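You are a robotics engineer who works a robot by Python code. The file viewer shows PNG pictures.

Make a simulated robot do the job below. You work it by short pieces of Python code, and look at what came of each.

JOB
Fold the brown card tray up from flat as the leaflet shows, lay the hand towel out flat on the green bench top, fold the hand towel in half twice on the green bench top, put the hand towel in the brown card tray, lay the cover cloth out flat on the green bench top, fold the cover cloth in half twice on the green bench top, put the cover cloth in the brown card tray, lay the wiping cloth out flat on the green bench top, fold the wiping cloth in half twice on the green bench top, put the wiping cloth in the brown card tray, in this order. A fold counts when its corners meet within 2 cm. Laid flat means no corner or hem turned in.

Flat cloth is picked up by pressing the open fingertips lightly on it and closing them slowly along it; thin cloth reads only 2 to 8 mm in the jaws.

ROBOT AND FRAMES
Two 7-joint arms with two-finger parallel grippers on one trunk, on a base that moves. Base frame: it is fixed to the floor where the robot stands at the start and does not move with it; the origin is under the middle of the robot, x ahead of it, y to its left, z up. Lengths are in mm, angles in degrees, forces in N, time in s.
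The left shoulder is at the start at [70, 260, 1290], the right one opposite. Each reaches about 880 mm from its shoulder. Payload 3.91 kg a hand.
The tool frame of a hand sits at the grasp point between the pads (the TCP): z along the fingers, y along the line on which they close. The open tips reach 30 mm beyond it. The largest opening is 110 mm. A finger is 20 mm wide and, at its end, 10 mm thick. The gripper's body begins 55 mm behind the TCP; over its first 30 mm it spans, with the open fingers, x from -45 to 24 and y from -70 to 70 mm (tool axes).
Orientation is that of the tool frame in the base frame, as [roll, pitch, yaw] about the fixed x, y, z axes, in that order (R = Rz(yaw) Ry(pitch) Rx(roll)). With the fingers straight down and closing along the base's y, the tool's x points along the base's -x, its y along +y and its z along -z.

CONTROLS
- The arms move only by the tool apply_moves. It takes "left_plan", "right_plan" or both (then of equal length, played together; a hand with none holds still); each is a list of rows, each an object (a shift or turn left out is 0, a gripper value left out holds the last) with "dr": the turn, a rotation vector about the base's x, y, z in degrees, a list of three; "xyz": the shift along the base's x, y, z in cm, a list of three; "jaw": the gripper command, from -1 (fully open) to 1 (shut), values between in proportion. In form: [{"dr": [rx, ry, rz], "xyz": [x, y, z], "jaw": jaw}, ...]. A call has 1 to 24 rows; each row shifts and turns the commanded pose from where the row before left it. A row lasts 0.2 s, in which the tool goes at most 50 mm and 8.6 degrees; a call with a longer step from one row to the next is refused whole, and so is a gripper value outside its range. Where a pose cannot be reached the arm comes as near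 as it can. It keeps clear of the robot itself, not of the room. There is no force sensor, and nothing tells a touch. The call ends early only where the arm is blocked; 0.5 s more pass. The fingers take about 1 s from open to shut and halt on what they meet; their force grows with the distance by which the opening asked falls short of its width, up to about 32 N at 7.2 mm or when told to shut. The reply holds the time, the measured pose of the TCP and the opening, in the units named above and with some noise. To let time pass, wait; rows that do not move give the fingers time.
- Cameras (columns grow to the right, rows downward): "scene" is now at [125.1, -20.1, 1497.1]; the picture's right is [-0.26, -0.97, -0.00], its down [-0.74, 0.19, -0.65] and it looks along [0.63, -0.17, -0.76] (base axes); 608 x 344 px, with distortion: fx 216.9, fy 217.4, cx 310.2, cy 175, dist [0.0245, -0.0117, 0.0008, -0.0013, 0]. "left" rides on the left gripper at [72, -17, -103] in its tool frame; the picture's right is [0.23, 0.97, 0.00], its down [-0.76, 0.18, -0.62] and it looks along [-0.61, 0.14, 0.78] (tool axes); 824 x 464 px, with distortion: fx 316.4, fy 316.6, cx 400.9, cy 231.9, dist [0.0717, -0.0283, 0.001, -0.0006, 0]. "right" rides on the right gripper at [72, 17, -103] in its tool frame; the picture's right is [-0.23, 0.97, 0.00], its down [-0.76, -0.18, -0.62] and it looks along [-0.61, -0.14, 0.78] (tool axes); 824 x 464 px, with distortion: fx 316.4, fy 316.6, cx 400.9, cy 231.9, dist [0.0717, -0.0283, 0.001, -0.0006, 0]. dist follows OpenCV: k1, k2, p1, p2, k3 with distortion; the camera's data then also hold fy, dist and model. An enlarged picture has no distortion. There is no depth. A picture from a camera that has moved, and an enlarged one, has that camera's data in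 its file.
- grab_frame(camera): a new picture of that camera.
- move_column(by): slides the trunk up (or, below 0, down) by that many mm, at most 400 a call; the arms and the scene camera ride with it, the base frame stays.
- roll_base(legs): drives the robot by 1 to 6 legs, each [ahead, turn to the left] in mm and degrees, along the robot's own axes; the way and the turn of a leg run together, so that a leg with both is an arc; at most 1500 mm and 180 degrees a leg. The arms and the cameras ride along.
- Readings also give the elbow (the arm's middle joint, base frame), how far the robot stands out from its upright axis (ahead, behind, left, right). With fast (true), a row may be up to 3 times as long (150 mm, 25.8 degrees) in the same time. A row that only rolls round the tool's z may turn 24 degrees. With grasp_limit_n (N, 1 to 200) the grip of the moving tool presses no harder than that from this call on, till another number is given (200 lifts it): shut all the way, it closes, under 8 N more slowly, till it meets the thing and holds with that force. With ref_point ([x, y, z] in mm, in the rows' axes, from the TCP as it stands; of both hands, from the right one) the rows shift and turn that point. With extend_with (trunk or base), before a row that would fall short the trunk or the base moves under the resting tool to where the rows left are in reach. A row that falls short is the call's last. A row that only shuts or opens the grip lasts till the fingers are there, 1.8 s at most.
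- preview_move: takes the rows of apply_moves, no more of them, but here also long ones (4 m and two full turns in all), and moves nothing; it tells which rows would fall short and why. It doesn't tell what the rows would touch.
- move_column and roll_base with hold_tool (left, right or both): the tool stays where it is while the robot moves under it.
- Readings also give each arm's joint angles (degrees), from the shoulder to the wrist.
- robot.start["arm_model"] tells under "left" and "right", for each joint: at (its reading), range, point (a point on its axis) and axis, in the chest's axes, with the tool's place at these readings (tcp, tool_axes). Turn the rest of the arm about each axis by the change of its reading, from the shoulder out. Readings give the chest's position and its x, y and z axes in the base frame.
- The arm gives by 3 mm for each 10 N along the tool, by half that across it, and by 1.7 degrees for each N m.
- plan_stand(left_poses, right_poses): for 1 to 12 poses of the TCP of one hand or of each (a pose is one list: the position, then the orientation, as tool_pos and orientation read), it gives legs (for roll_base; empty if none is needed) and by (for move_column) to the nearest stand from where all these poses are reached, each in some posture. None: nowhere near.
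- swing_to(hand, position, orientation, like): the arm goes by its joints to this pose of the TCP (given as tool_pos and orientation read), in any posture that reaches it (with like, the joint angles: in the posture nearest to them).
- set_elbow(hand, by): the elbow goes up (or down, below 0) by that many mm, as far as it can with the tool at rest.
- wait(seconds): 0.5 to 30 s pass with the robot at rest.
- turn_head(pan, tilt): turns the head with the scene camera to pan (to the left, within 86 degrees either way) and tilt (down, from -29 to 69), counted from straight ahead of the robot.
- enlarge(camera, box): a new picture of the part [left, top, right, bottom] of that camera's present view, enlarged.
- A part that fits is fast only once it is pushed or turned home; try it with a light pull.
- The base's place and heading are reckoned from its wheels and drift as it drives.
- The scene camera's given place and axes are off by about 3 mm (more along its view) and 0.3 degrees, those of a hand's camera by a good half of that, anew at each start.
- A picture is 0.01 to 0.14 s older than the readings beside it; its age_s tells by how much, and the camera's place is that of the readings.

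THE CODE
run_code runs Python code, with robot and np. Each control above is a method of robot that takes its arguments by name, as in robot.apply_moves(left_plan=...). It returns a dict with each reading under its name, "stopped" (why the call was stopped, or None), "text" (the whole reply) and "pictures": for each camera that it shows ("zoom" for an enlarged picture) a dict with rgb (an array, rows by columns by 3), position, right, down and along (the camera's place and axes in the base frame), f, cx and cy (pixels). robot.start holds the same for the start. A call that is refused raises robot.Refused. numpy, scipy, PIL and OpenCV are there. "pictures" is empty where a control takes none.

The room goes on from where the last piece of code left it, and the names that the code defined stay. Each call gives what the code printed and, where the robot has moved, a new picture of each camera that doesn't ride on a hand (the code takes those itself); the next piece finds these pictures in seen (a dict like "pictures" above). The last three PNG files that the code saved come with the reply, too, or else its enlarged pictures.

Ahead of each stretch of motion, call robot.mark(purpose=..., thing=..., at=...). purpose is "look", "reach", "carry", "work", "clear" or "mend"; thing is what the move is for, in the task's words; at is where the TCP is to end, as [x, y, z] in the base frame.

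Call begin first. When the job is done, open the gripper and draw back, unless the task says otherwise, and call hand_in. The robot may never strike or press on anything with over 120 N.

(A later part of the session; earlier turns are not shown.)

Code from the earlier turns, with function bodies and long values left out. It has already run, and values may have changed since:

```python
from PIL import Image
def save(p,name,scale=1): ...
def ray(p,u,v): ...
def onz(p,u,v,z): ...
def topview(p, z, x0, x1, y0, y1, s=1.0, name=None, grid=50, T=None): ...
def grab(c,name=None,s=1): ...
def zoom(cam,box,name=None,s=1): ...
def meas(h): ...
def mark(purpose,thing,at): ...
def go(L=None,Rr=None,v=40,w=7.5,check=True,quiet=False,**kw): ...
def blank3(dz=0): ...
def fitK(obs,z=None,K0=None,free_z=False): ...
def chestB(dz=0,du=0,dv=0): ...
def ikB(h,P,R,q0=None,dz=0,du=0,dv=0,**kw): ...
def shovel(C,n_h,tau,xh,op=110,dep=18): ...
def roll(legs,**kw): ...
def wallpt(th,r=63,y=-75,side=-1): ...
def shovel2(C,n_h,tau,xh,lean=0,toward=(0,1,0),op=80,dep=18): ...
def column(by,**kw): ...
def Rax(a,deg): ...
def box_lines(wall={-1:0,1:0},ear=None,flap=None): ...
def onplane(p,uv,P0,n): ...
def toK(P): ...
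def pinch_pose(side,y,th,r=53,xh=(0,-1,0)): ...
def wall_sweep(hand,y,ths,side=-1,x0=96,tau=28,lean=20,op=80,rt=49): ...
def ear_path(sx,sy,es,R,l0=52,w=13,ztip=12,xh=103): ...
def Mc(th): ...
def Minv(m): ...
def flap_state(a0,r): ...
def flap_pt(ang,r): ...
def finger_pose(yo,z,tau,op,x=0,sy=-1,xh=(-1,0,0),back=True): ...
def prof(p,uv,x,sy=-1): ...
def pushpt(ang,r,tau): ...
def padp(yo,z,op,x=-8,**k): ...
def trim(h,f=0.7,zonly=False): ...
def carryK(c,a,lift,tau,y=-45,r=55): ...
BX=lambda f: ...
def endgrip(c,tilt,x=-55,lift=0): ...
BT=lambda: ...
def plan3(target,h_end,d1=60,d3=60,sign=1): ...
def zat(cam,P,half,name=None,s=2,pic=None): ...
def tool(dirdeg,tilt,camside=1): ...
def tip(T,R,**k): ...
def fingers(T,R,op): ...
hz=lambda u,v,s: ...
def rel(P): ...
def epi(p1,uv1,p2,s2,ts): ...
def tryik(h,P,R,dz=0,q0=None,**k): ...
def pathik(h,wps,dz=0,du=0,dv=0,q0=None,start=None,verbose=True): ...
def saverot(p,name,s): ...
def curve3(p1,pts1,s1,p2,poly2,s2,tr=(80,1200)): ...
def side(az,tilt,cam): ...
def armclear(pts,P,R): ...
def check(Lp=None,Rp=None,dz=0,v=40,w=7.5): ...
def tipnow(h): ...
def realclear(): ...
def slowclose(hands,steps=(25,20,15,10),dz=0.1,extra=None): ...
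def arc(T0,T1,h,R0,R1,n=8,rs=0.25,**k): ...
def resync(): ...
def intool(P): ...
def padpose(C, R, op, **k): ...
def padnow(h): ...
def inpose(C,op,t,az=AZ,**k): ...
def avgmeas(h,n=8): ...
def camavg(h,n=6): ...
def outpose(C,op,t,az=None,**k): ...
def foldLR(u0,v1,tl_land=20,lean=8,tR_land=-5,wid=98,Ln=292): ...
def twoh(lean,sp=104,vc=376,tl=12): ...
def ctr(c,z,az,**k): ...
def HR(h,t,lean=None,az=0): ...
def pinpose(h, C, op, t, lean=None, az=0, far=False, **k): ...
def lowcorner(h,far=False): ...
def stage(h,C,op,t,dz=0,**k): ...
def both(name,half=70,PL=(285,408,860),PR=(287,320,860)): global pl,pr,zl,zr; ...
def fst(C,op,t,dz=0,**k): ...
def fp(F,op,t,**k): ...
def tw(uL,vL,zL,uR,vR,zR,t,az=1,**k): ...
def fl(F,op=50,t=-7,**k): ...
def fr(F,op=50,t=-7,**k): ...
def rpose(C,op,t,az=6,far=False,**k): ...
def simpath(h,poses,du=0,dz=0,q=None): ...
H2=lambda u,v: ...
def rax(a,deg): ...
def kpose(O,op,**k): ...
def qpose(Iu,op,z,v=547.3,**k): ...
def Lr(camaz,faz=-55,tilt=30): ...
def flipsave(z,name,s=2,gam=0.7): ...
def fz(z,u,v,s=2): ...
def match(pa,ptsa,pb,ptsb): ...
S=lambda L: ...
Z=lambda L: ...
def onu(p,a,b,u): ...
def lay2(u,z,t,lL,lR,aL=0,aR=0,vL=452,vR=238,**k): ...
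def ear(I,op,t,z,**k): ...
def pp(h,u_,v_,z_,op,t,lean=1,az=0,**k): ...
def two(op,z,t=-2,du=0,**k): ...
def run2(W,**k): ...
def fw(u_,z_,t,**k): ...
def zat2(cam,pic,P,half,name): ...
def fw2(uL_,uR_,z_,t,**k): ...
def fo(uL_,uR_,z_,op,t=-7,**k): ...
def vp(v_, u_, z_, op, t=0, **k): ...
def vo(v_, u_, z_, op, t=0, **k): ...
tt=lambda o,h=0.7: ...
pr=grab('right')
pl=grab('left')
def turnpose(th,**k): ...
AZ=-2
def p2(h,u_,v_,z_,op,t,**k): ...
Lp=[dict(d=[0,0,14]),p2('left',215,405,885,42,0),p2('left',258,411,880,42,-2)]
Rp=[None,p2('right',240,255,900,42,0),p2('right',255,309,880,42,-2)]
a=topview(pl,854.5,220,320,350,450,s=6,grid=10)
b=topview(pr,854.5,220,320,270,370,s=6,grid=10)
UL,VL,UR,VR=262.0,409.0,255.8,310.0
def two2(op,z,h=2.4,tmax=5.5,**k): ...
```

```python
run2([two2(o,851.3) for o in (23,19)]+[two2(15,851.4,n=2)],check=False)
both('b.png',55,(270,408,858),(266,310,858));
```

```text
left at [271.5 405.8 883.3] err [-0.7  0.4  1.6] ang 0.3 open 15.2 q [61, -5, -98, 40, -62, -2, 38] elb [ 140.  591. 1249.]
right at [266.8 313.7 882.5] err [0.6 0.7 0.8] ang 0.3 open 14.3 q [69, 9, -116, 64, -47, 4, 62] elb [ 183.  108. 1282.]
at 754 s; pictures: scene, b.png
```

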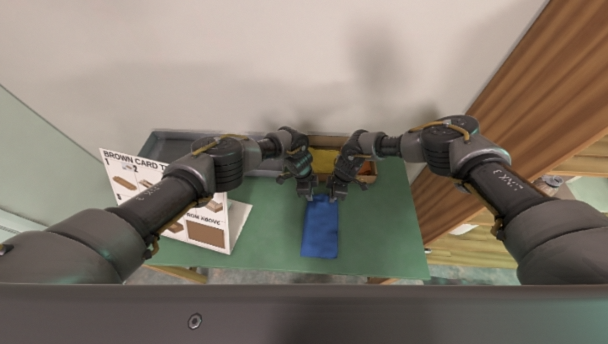

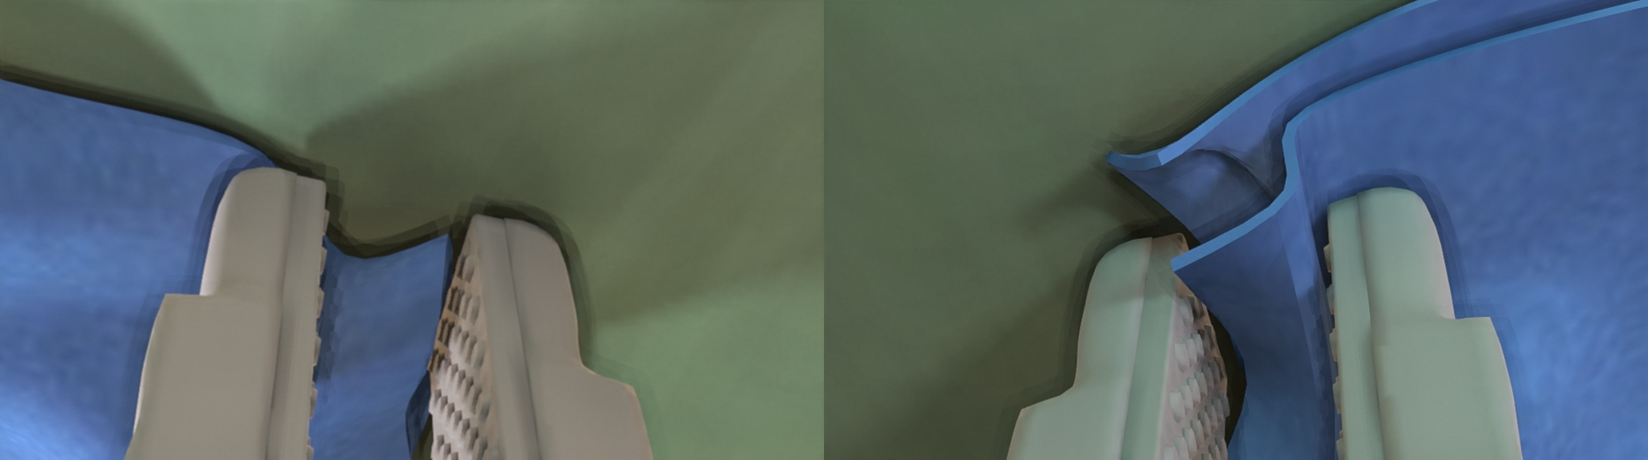

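```python
run2([two2(11,851.6),two2(8,851.9),two2(6,852.2,j=1,n=3)],check=False)
nL,nR=lowcorner('left'),lowcorner('right'); print(nL,nR)
mark('work','wiping cloth',(85,318,892))
dA=np.array([np.cos(np.radians(AZ)),np.sin(np.radians(AZ)),0])
def f2(du,z_,t,dl=(0,0),dr=(0,0),**k):
    return p2('left',UL+du*dA[0]+dl[0],VL+du*dA[1]+dl[1],z_,6,t,j=1,**k),p2('right',UR+du*dA[0]+dr[0],VR+du*dA[1]+dr[1],z_,6,t,j=1,**k)
run2([f2(-12,872,-4,v=15),f2(-28,892,-2,v=20)],check=False)
both('b.png',85,tipnow('left'),tipnow('right'));
ps=grab('scene'); zs=zoom('scene',[275,175,375,270],'zs.png',2.0)
```

```text
left at [266.8 405.7 882.7] err [-0.9  0.1 -0.2] ang 0.2 open 9.4 q [61, -4, -97, 42, -62, -3, 39] elb [ 138.  598. 1244.]
right at [263.9 314.5 883.6] err [2.2 1.5 0.7] ang 0.4 open 2.9 q [69, 9, -116, 65, -47, 3, 62] elb [ 182.  103. 1282.]
[259.3 409.1 852.1] [259.6 311.7 852.7]
left at [235.9 406.7 922.6] err [-2.   0.  -0.4] ang 0.5 open 9.1 q [62, 5, -92, 68, -66, -16, 53] elb [ 142.  653. 1251.]
right at [232.4 313.8 923.6] err [ 0.4 -0.2  0.6] ang 0.2 open 2.9 q [72, 14, -114, 84, -50, -9, 71] elb [ 189.   68. 1304.]
at 758 s; pictures: scene, b.png, zs.png
```

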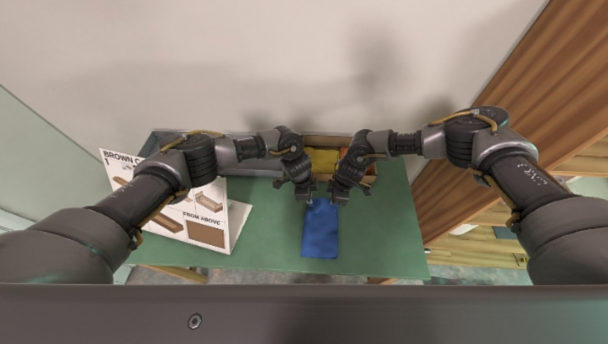

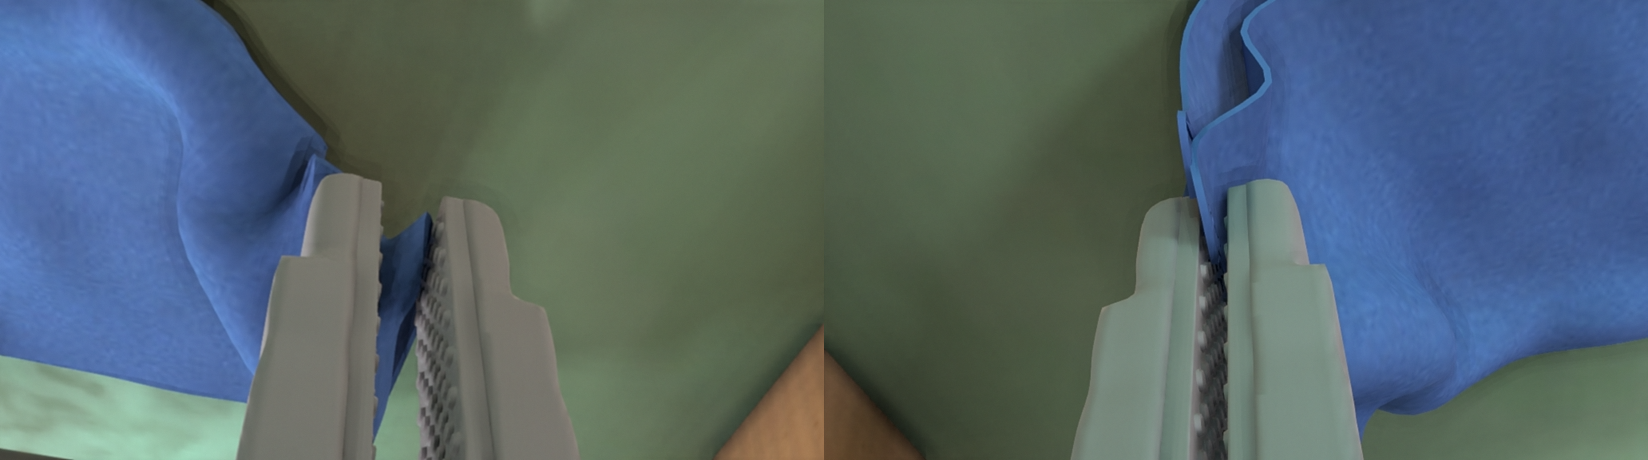

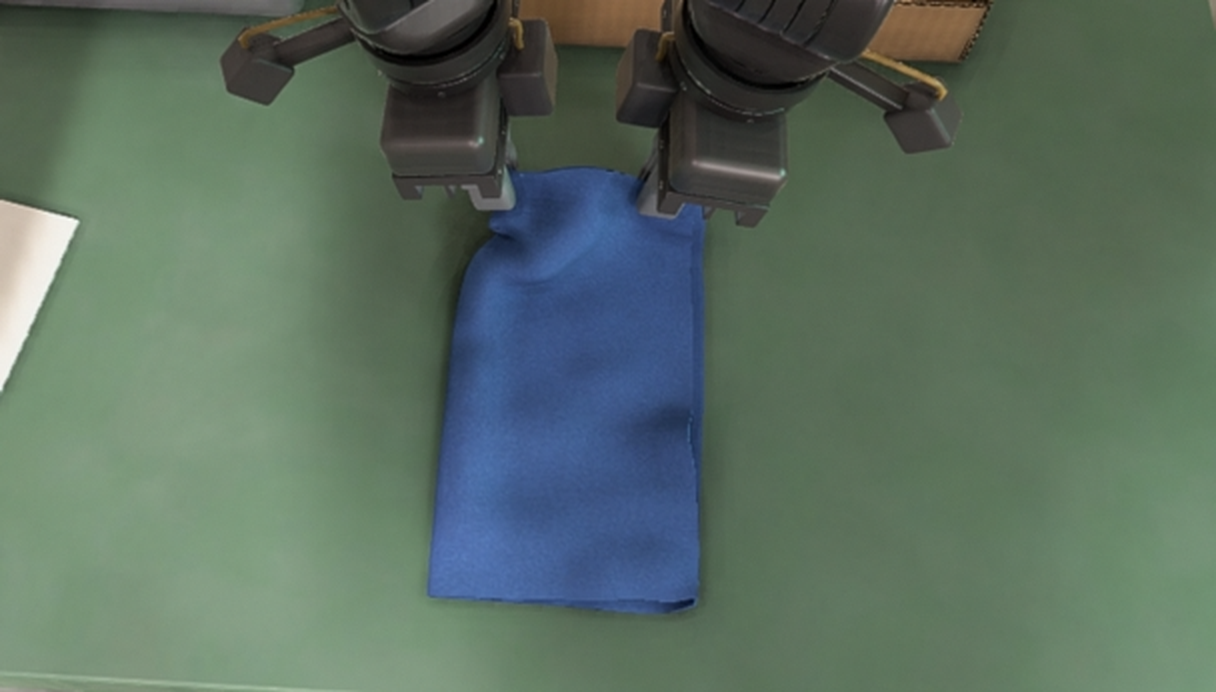

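```python
print([onz(zs,*hz(*q,2),855.5).round(1) for q in [(429,596),(698,600),(660,614),(695,597),(465,290),(704,260)]])
z1=zat2('right',pr,tipnow('right')+[0,-10,-6],50,None); g=np.clip((z1['rgb']/255.)**.75*255,0,255).astype('u1'); Image.fromarray(g).resize((1400,781),Image.BICUBIC).save('zr.png')
save(pr,'r.png',1.5); save(pl,'l.png',1.5)
```

```text
[array([ 41.1, 422.3, 855.5]), array([ 44.7, 297. , 855.5]), array([ 37.7, 314.8, 855.5]), array([ 46. , 298.4, 855.5]), array([193.9, 413.9, 855.5]), array([216. , 289.6, 855.5])]
at 759 s; pictures: zr.png, r.png, l.png
```

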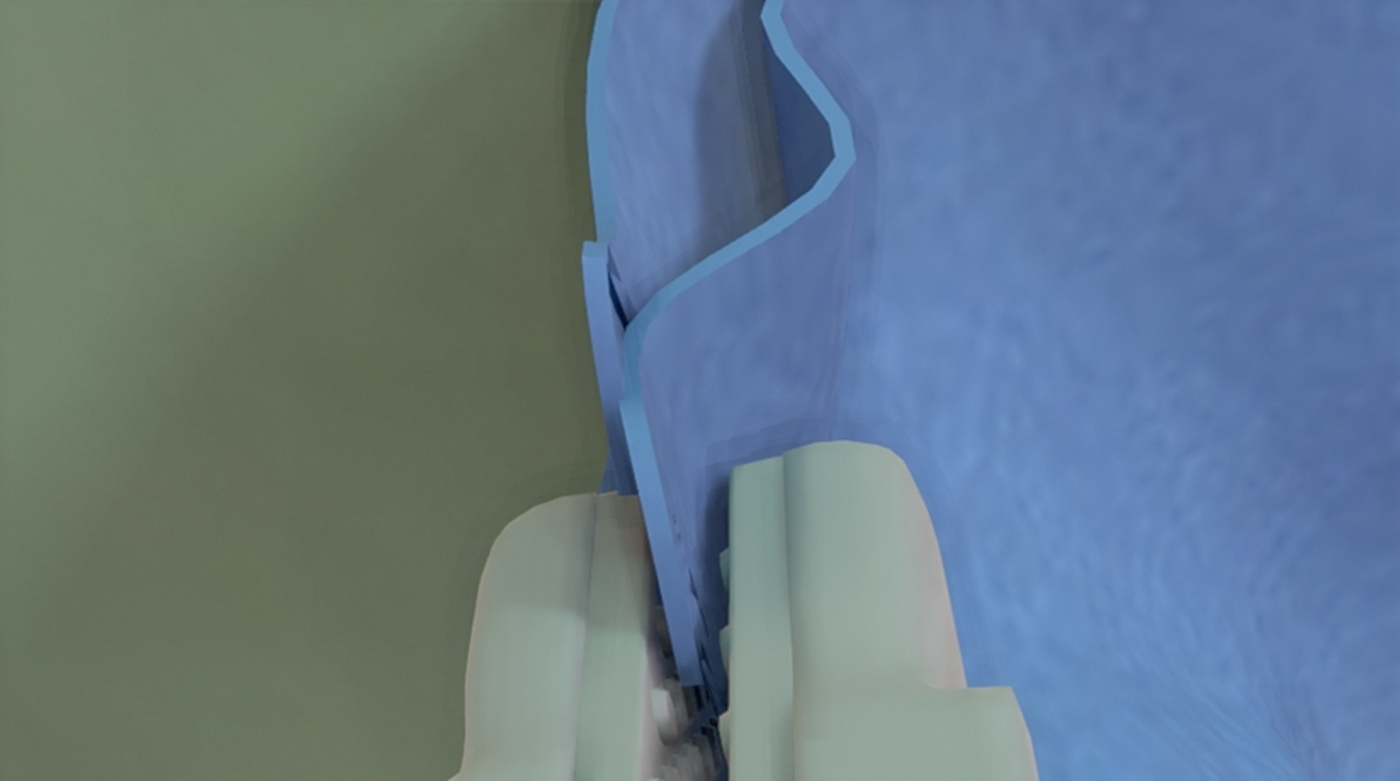

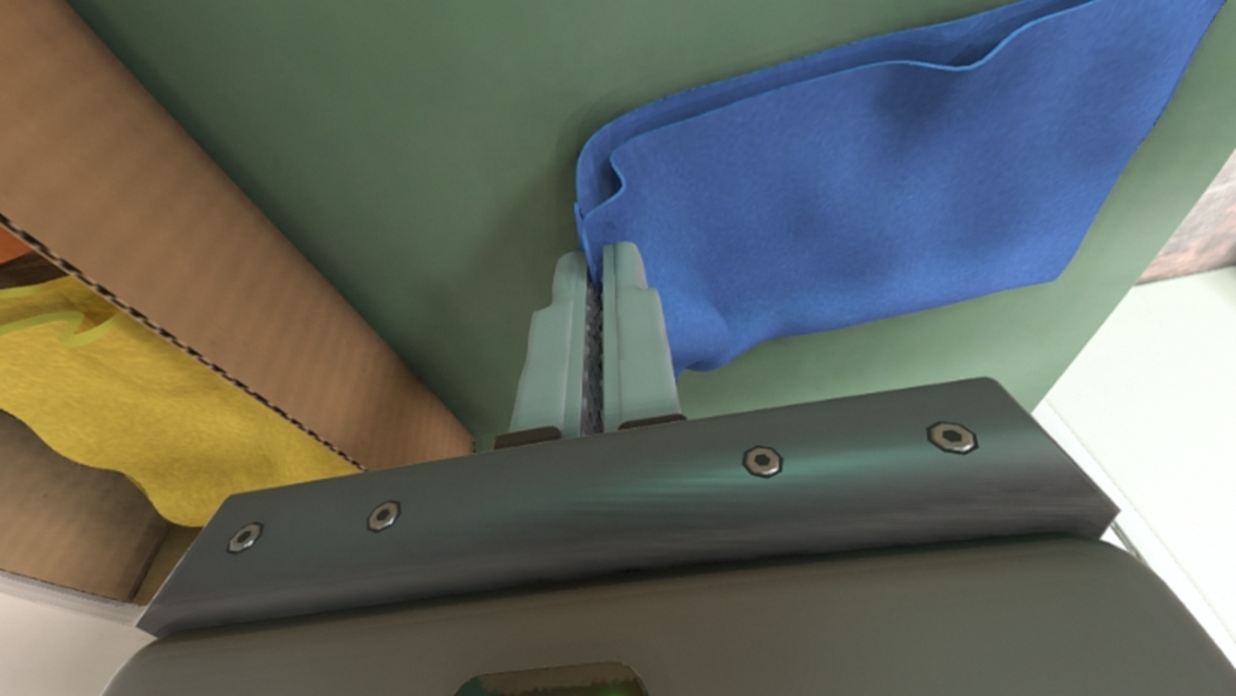

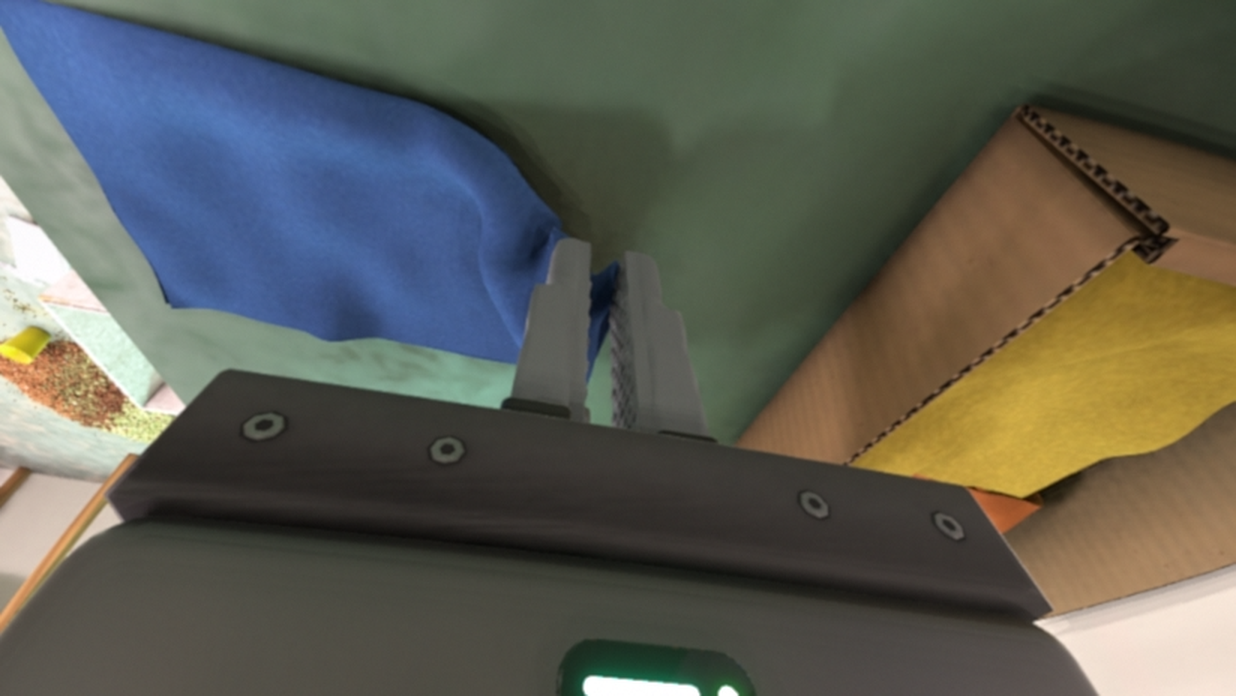

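```python
sc=1400/824
def onv(p,a,b,v):
    o,d=ray(p,a,b); return o+d*(v-o[1])/d[1]
p,R=meas('right'); Tt=p+R[:,2]*30; print('tip',Tt.round(1),lowcorner('right').round(1))
for n_,q,vs in [('top corner',(628,402),(296,299,302)),('top hem in',(692,683),(312,320,328)),('low corner',(595,245),(291,294,297)),('low hem',(625,495),(310,315,320)),('S',(848,150),(295,298,301))]:
    print(n_,[(onv(z1,*hz(*q,sc),v).round(1),) for v in vs])
zs2=zoom('scene',[315,180,355,215],'zs.png',2.0)
p,R=meas('left'); print(lowcorner('left'))
```

```text
tip [231.6 319.6 894.2] [229.9 310.8 892.5]
top corner [(array([232.3, 296. , 907.2]),), (array([232.9, 299. , 902.9]),), (array([233.6, 302. , 898.7]),)]
top hem in [(array([233.6, 312. , 910.3]),), (array([235.1, 320. , 901.2]),), (array([236.6, 328. , 892.1]),)]
low corner [(array([232.2, 291. , 901. ]),), (array([232.9, 294. , 896.2]),), (array([233.6, 297. , 891.3]),)]
low hem [(array([235.9, 310. , 895.7]),), (array([237. , 315. , 889.1]),), (array([238.1, 320. , 882.4]),)]
S [(array([219.3, 295. , 892.2]),), (array([219.4, 298. , 887.2]),), (array([219.5, 301. , 882.2]),)]
[230.3 410.2 891.7]
at 759 s; pictures: zs.png
```

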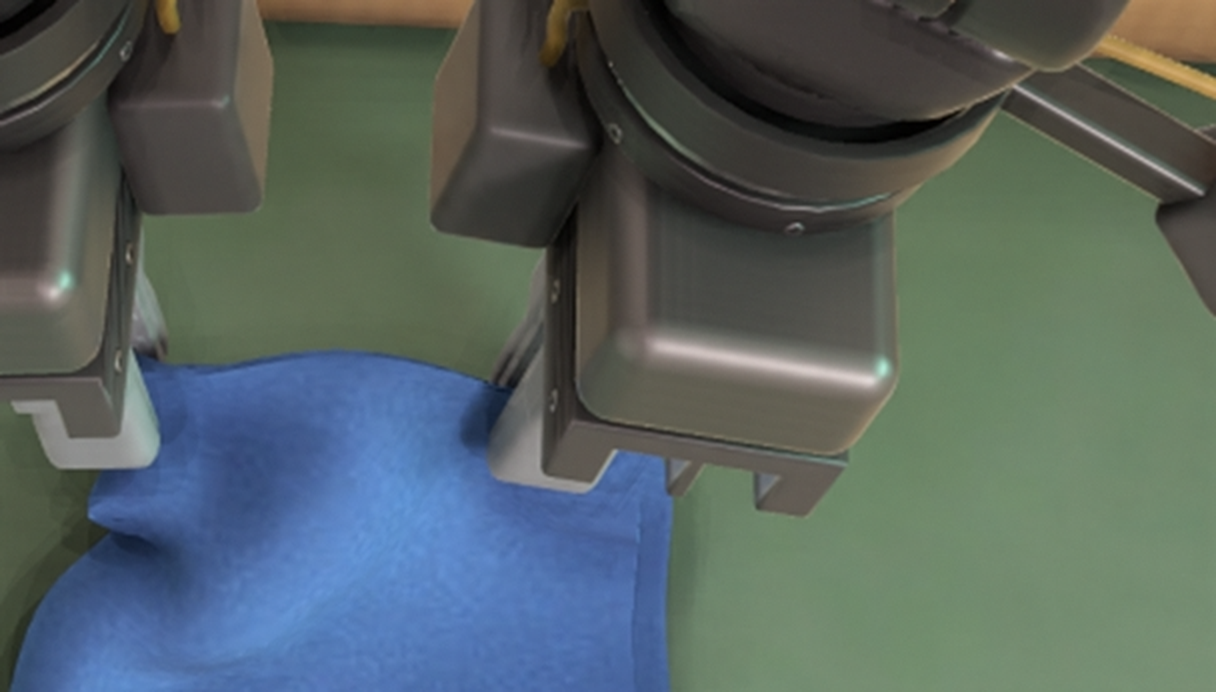

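```python
W=[f2(-58,921,0,dl=(0,1),v=20),f2(-92,937,0,dl=(0,2),v=20),f2(-128,912,-2,dl=(0,3),v=20),f2(-156,884,-4,dl=(0,3),v=16)]
run2(W); realclear()
both('b.png',125,(100,408,860),(100,315,860));
a=topview(pl,855,20,200,345,455,s=4.5,grid=10); b=topview(pr,855,20,200,265,375,s=4.5,grid=10)
Image.fromarray(np.hstack([a,b])).save('t.png')
ps=grab('scene'); zs=zoom('scene',[275,200,375,275],'zs.png',2.0)
print(lowcorner('left'),lowcorner('right'))
```

```text
left at [110.7 416.3 913.7] err [-0.4  2.2 -1.2] ang 0.3 open 9.5 q [57, 11, -98, 94, -66, -26, 71] elb [ 119.  699. 1224.]
right at [105.1 320.5 914.6] err [ 0.   2.  -0.3] ang 0.4 open 2.9 q [66, 16, -115, 104, -52, -25, 84] elb [ 167.   54. 1271.]
left leaf/shelf/bodyz [ 54. 574. 958.]
right leaf/shelf/bodyz [294. 182. 959.]
[104.1 419.7 882.9] [101.6 317.6 883.6]
at 764 s; pictures: scene, b.png, t.png, zs.png
```

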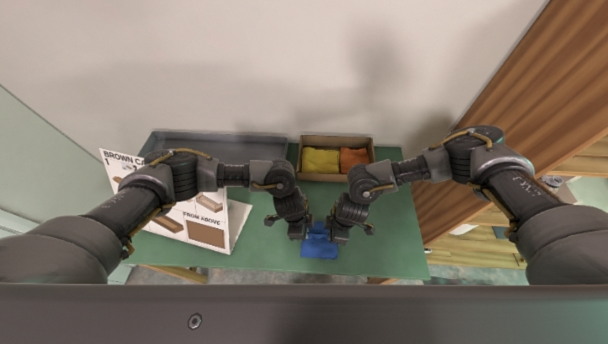

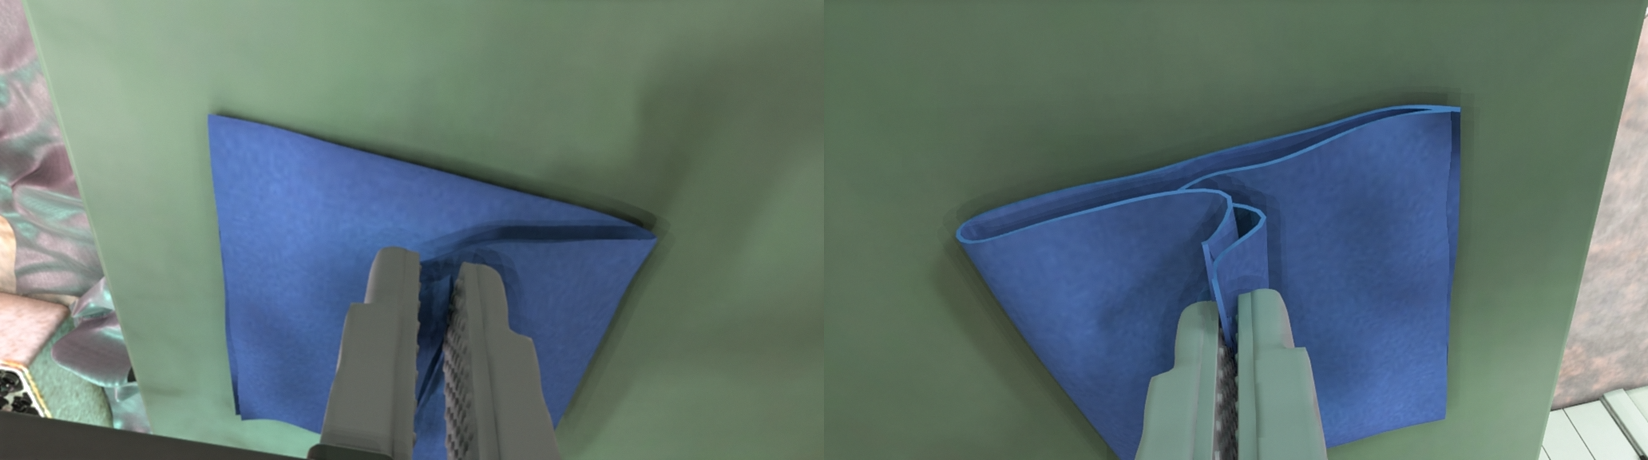

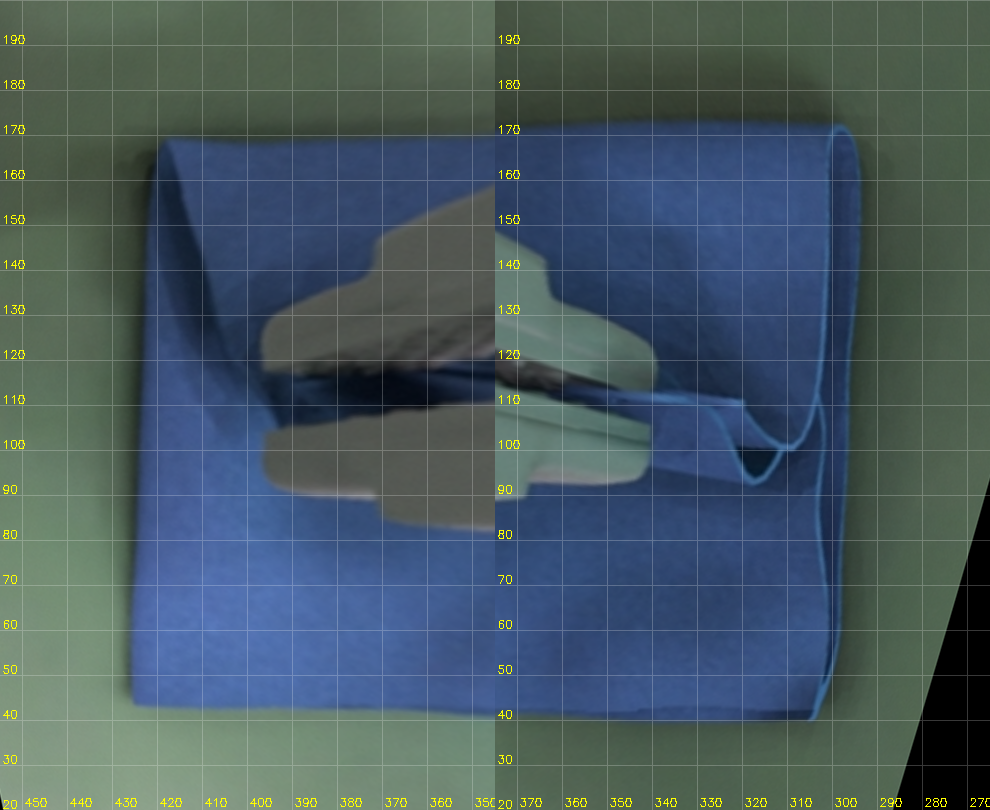

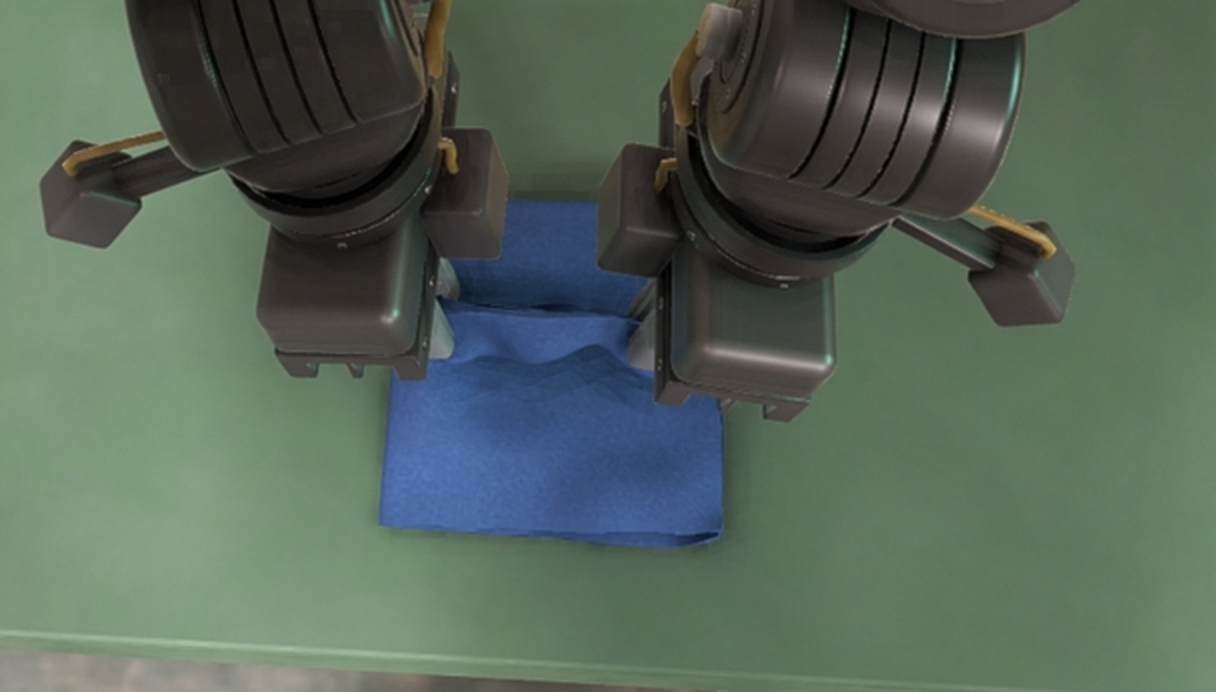

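```python
def o2(uL_,uR_,z_,op,t=-7,**k): return p2('left',uL_,419.0,z_,op,t,far=True,**k),p2('right',uR_,315.2,z_,op,t,far=True,**k)
W=[f2(-170,872,-6,dl=(0,3.5),dr=(0,-.5)),f2(-180,863,-7,dl=(0,4),dr=(0,-1),n=2)]+[o2(89.5,81,863,o) for o in (16,26,36,46)]+[o2(89.5,81,863,54,n=2)]
run2(W)
both('b.png',100,(68,412,860),(66,310,860));
ps=grab('scene'); zs=zoom('scene',[275,205,375,280],'zs.png',2.0)
```

```text
left at [ 66.1 419.1 897.4] err [-0.2  1.8  0.2] ang 0.2 open 53.5 q [54, 12, -100, 97, -66, -28, 73] elb [ 107.  695. 1208.]
right at [ 59.6 319.4 896.5] err [ 1.6  0.9 -0.7] ang 0.3 open 53.9 q [62, 16, -116, 105, -50, -27, 85] elb [ 159.   59. 1249.]
at 766 s; pictures: scene, b.png, zs.png
```

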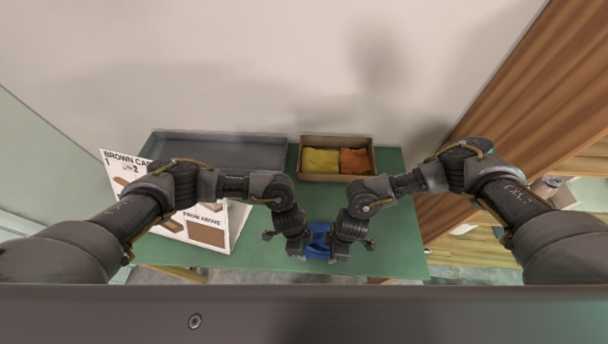

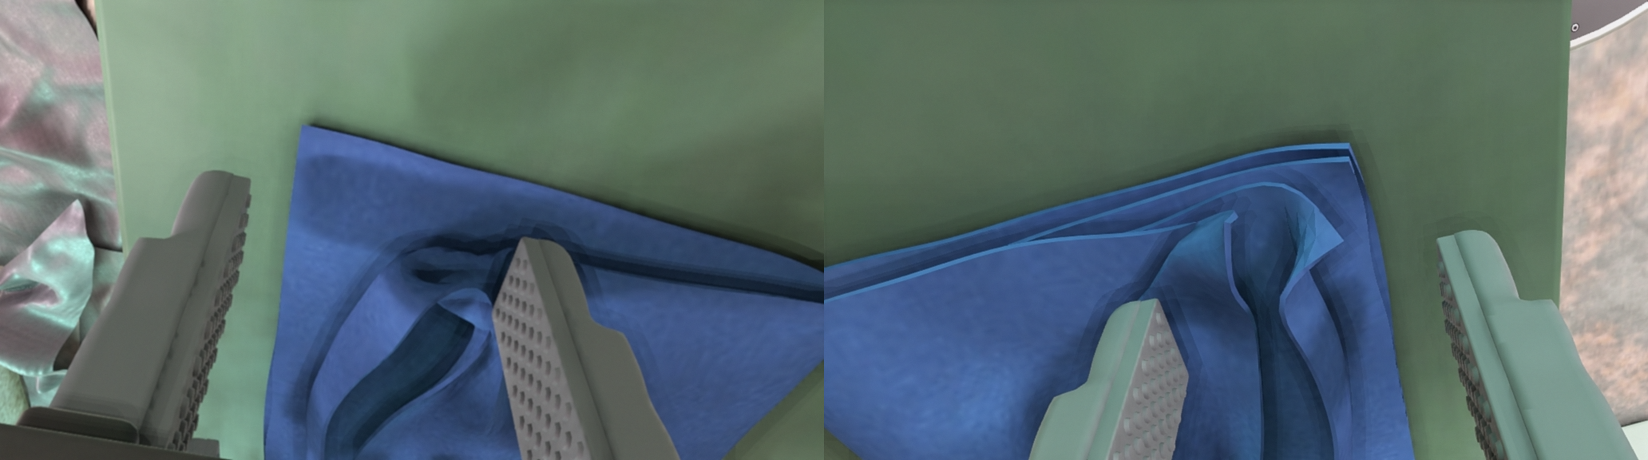

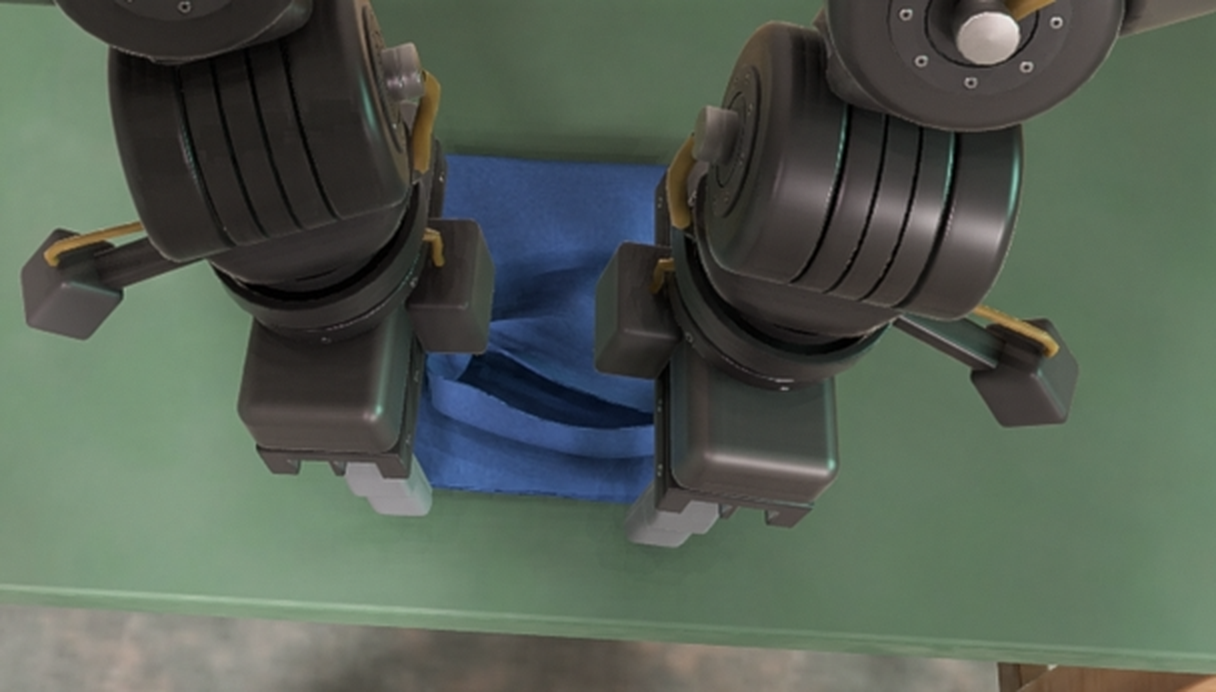

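```python
def bright(z,name,w=1400,g=.7):
    im=np.clip((z['rgb']/255.)**g*255,0,255).astype('u1'); s=w/im.shape[1]; Image.fromarray(im).resize((w,int(im.shape[0]*s)),Image.BICUBIC).save(name); return s
zl=zat2('left',pl,(72,402,865),70,None); zr=zat2('right',pr,(66,316,865),70,None)
sc=bright(zl,'zl.png'); bright(zr,'zr.png')
a=topview(pl,860,20,130,340,440,s=7,grid=10); b=topview(pr,860,20,130,280,380,s=7,grid=10)
Image.fromarray(np.hstack([a,b])).save('t.png')
```

```text
at 766 s; pictures: zl.png, zr.png, t.png
```

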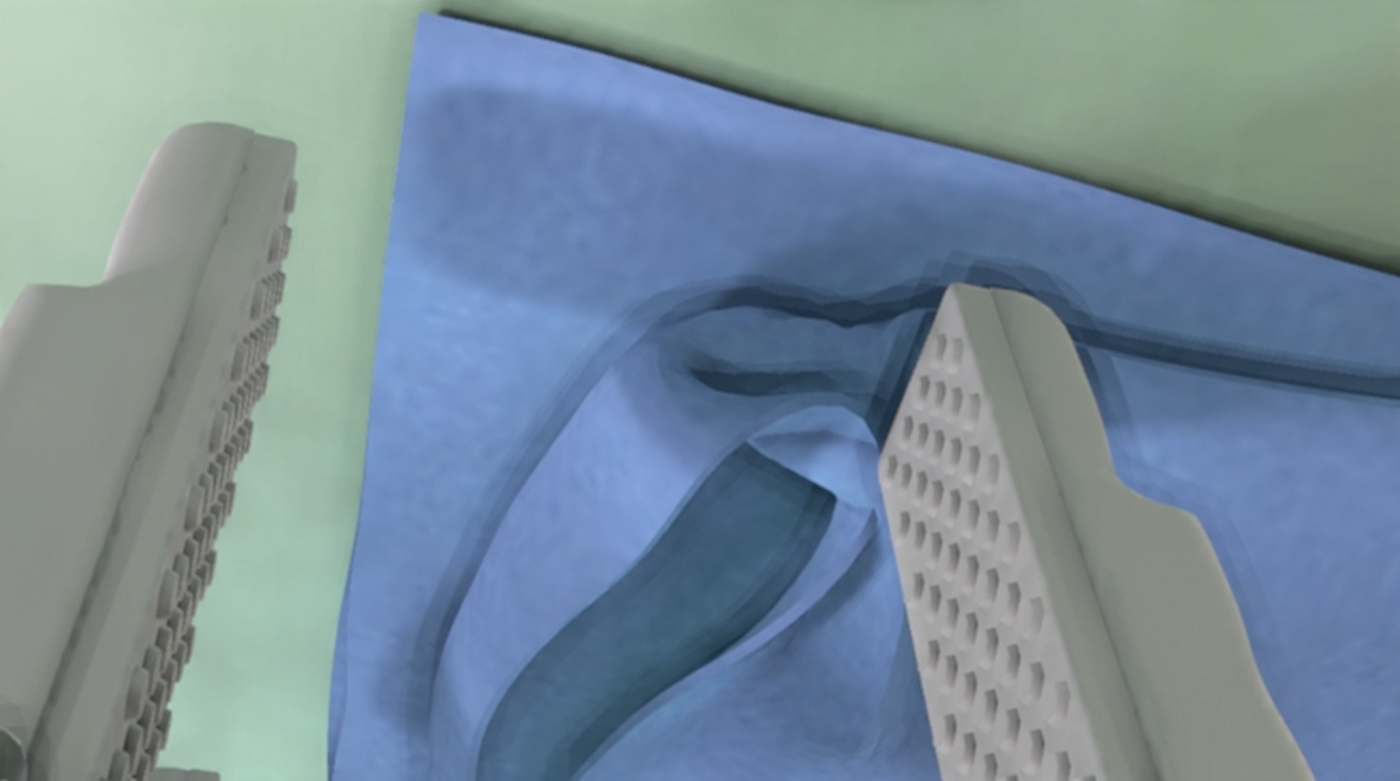

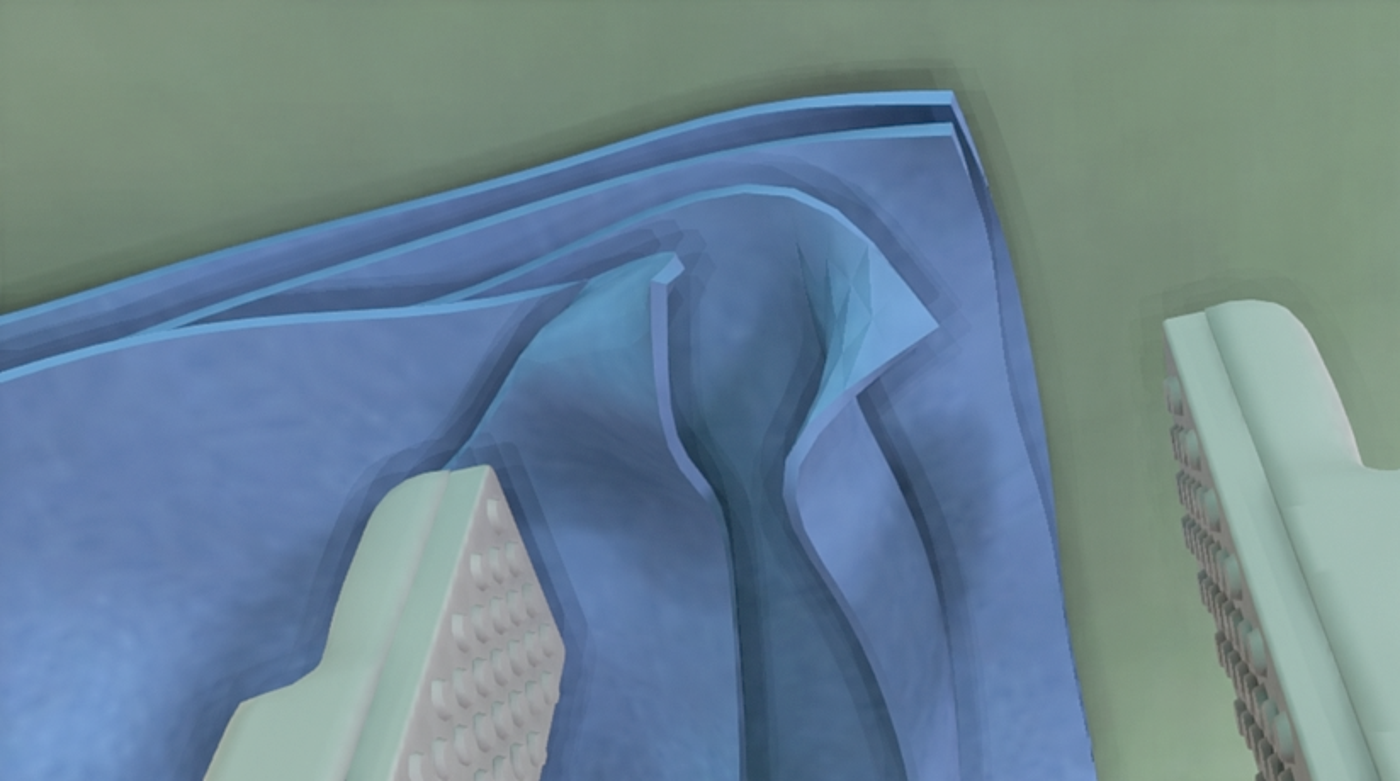

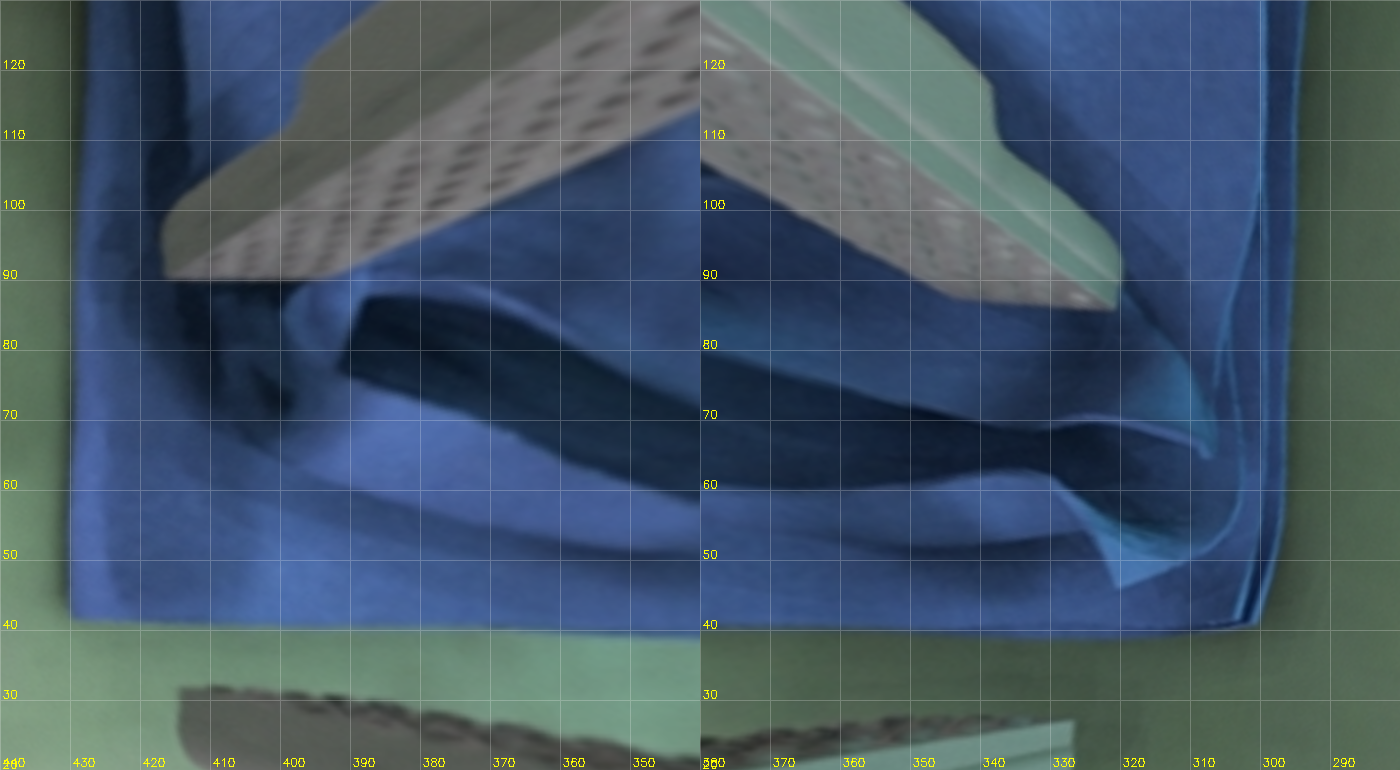

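```python
def o3(uL_,vL_,zL_,uR_,vR_,zR_,op=54,t=-7,**k): return p2('left',uL_,vL_,zL_,op,t,far=True,**k),p2('right',uR_,vR_,zR_,op,t,far=True,**k)
W=[o3(92,413,866,81,311,865),o3(83,412,868,73,310.5,867),o3(74,412.5,869,66,310.5,867),o3(65,413.5,868,59,310.5,865.5,n=2)]
check([w[0] for w in W],[w[1] for w in W])
run2(W)
both('b.png',80,(62,408,862),(60,312,862));
bright(zl,'zl.png'); bright(zr,'zr.png');
```

```text
left rows 5 err 0 margin 19 leaf 56 shelf 576 bodyz 941 q [55, 10, -104, 101, -64, -29, 78] elb [ 112.  691. 1210.]
right rows 5 err 0 margin 24 leaf 303 shelf 173 bodyz 940 q [54, 19, -106, 108, -60, -33, 84] elb [ 128.   37. 1211.]
every row is in reach
left at [ 40.6 412.2 901.8] err [-1.2  0.4 -0.4] ang 0.2 open 53.5 q [53, 11, -101, 101, -67, -30, 77] elb [ 106.  693. 1200.]
right at [ 38.6 317.1 899. ] err [ 2.7  3.2 -0.7] ang 0.3 open 53.9 q [62, 16, -118, 109, -51, -30, 88] elb [ 153.   61. 1243.]
at 767 s; pictures: scene, b.png, zl.png, zr.png
```

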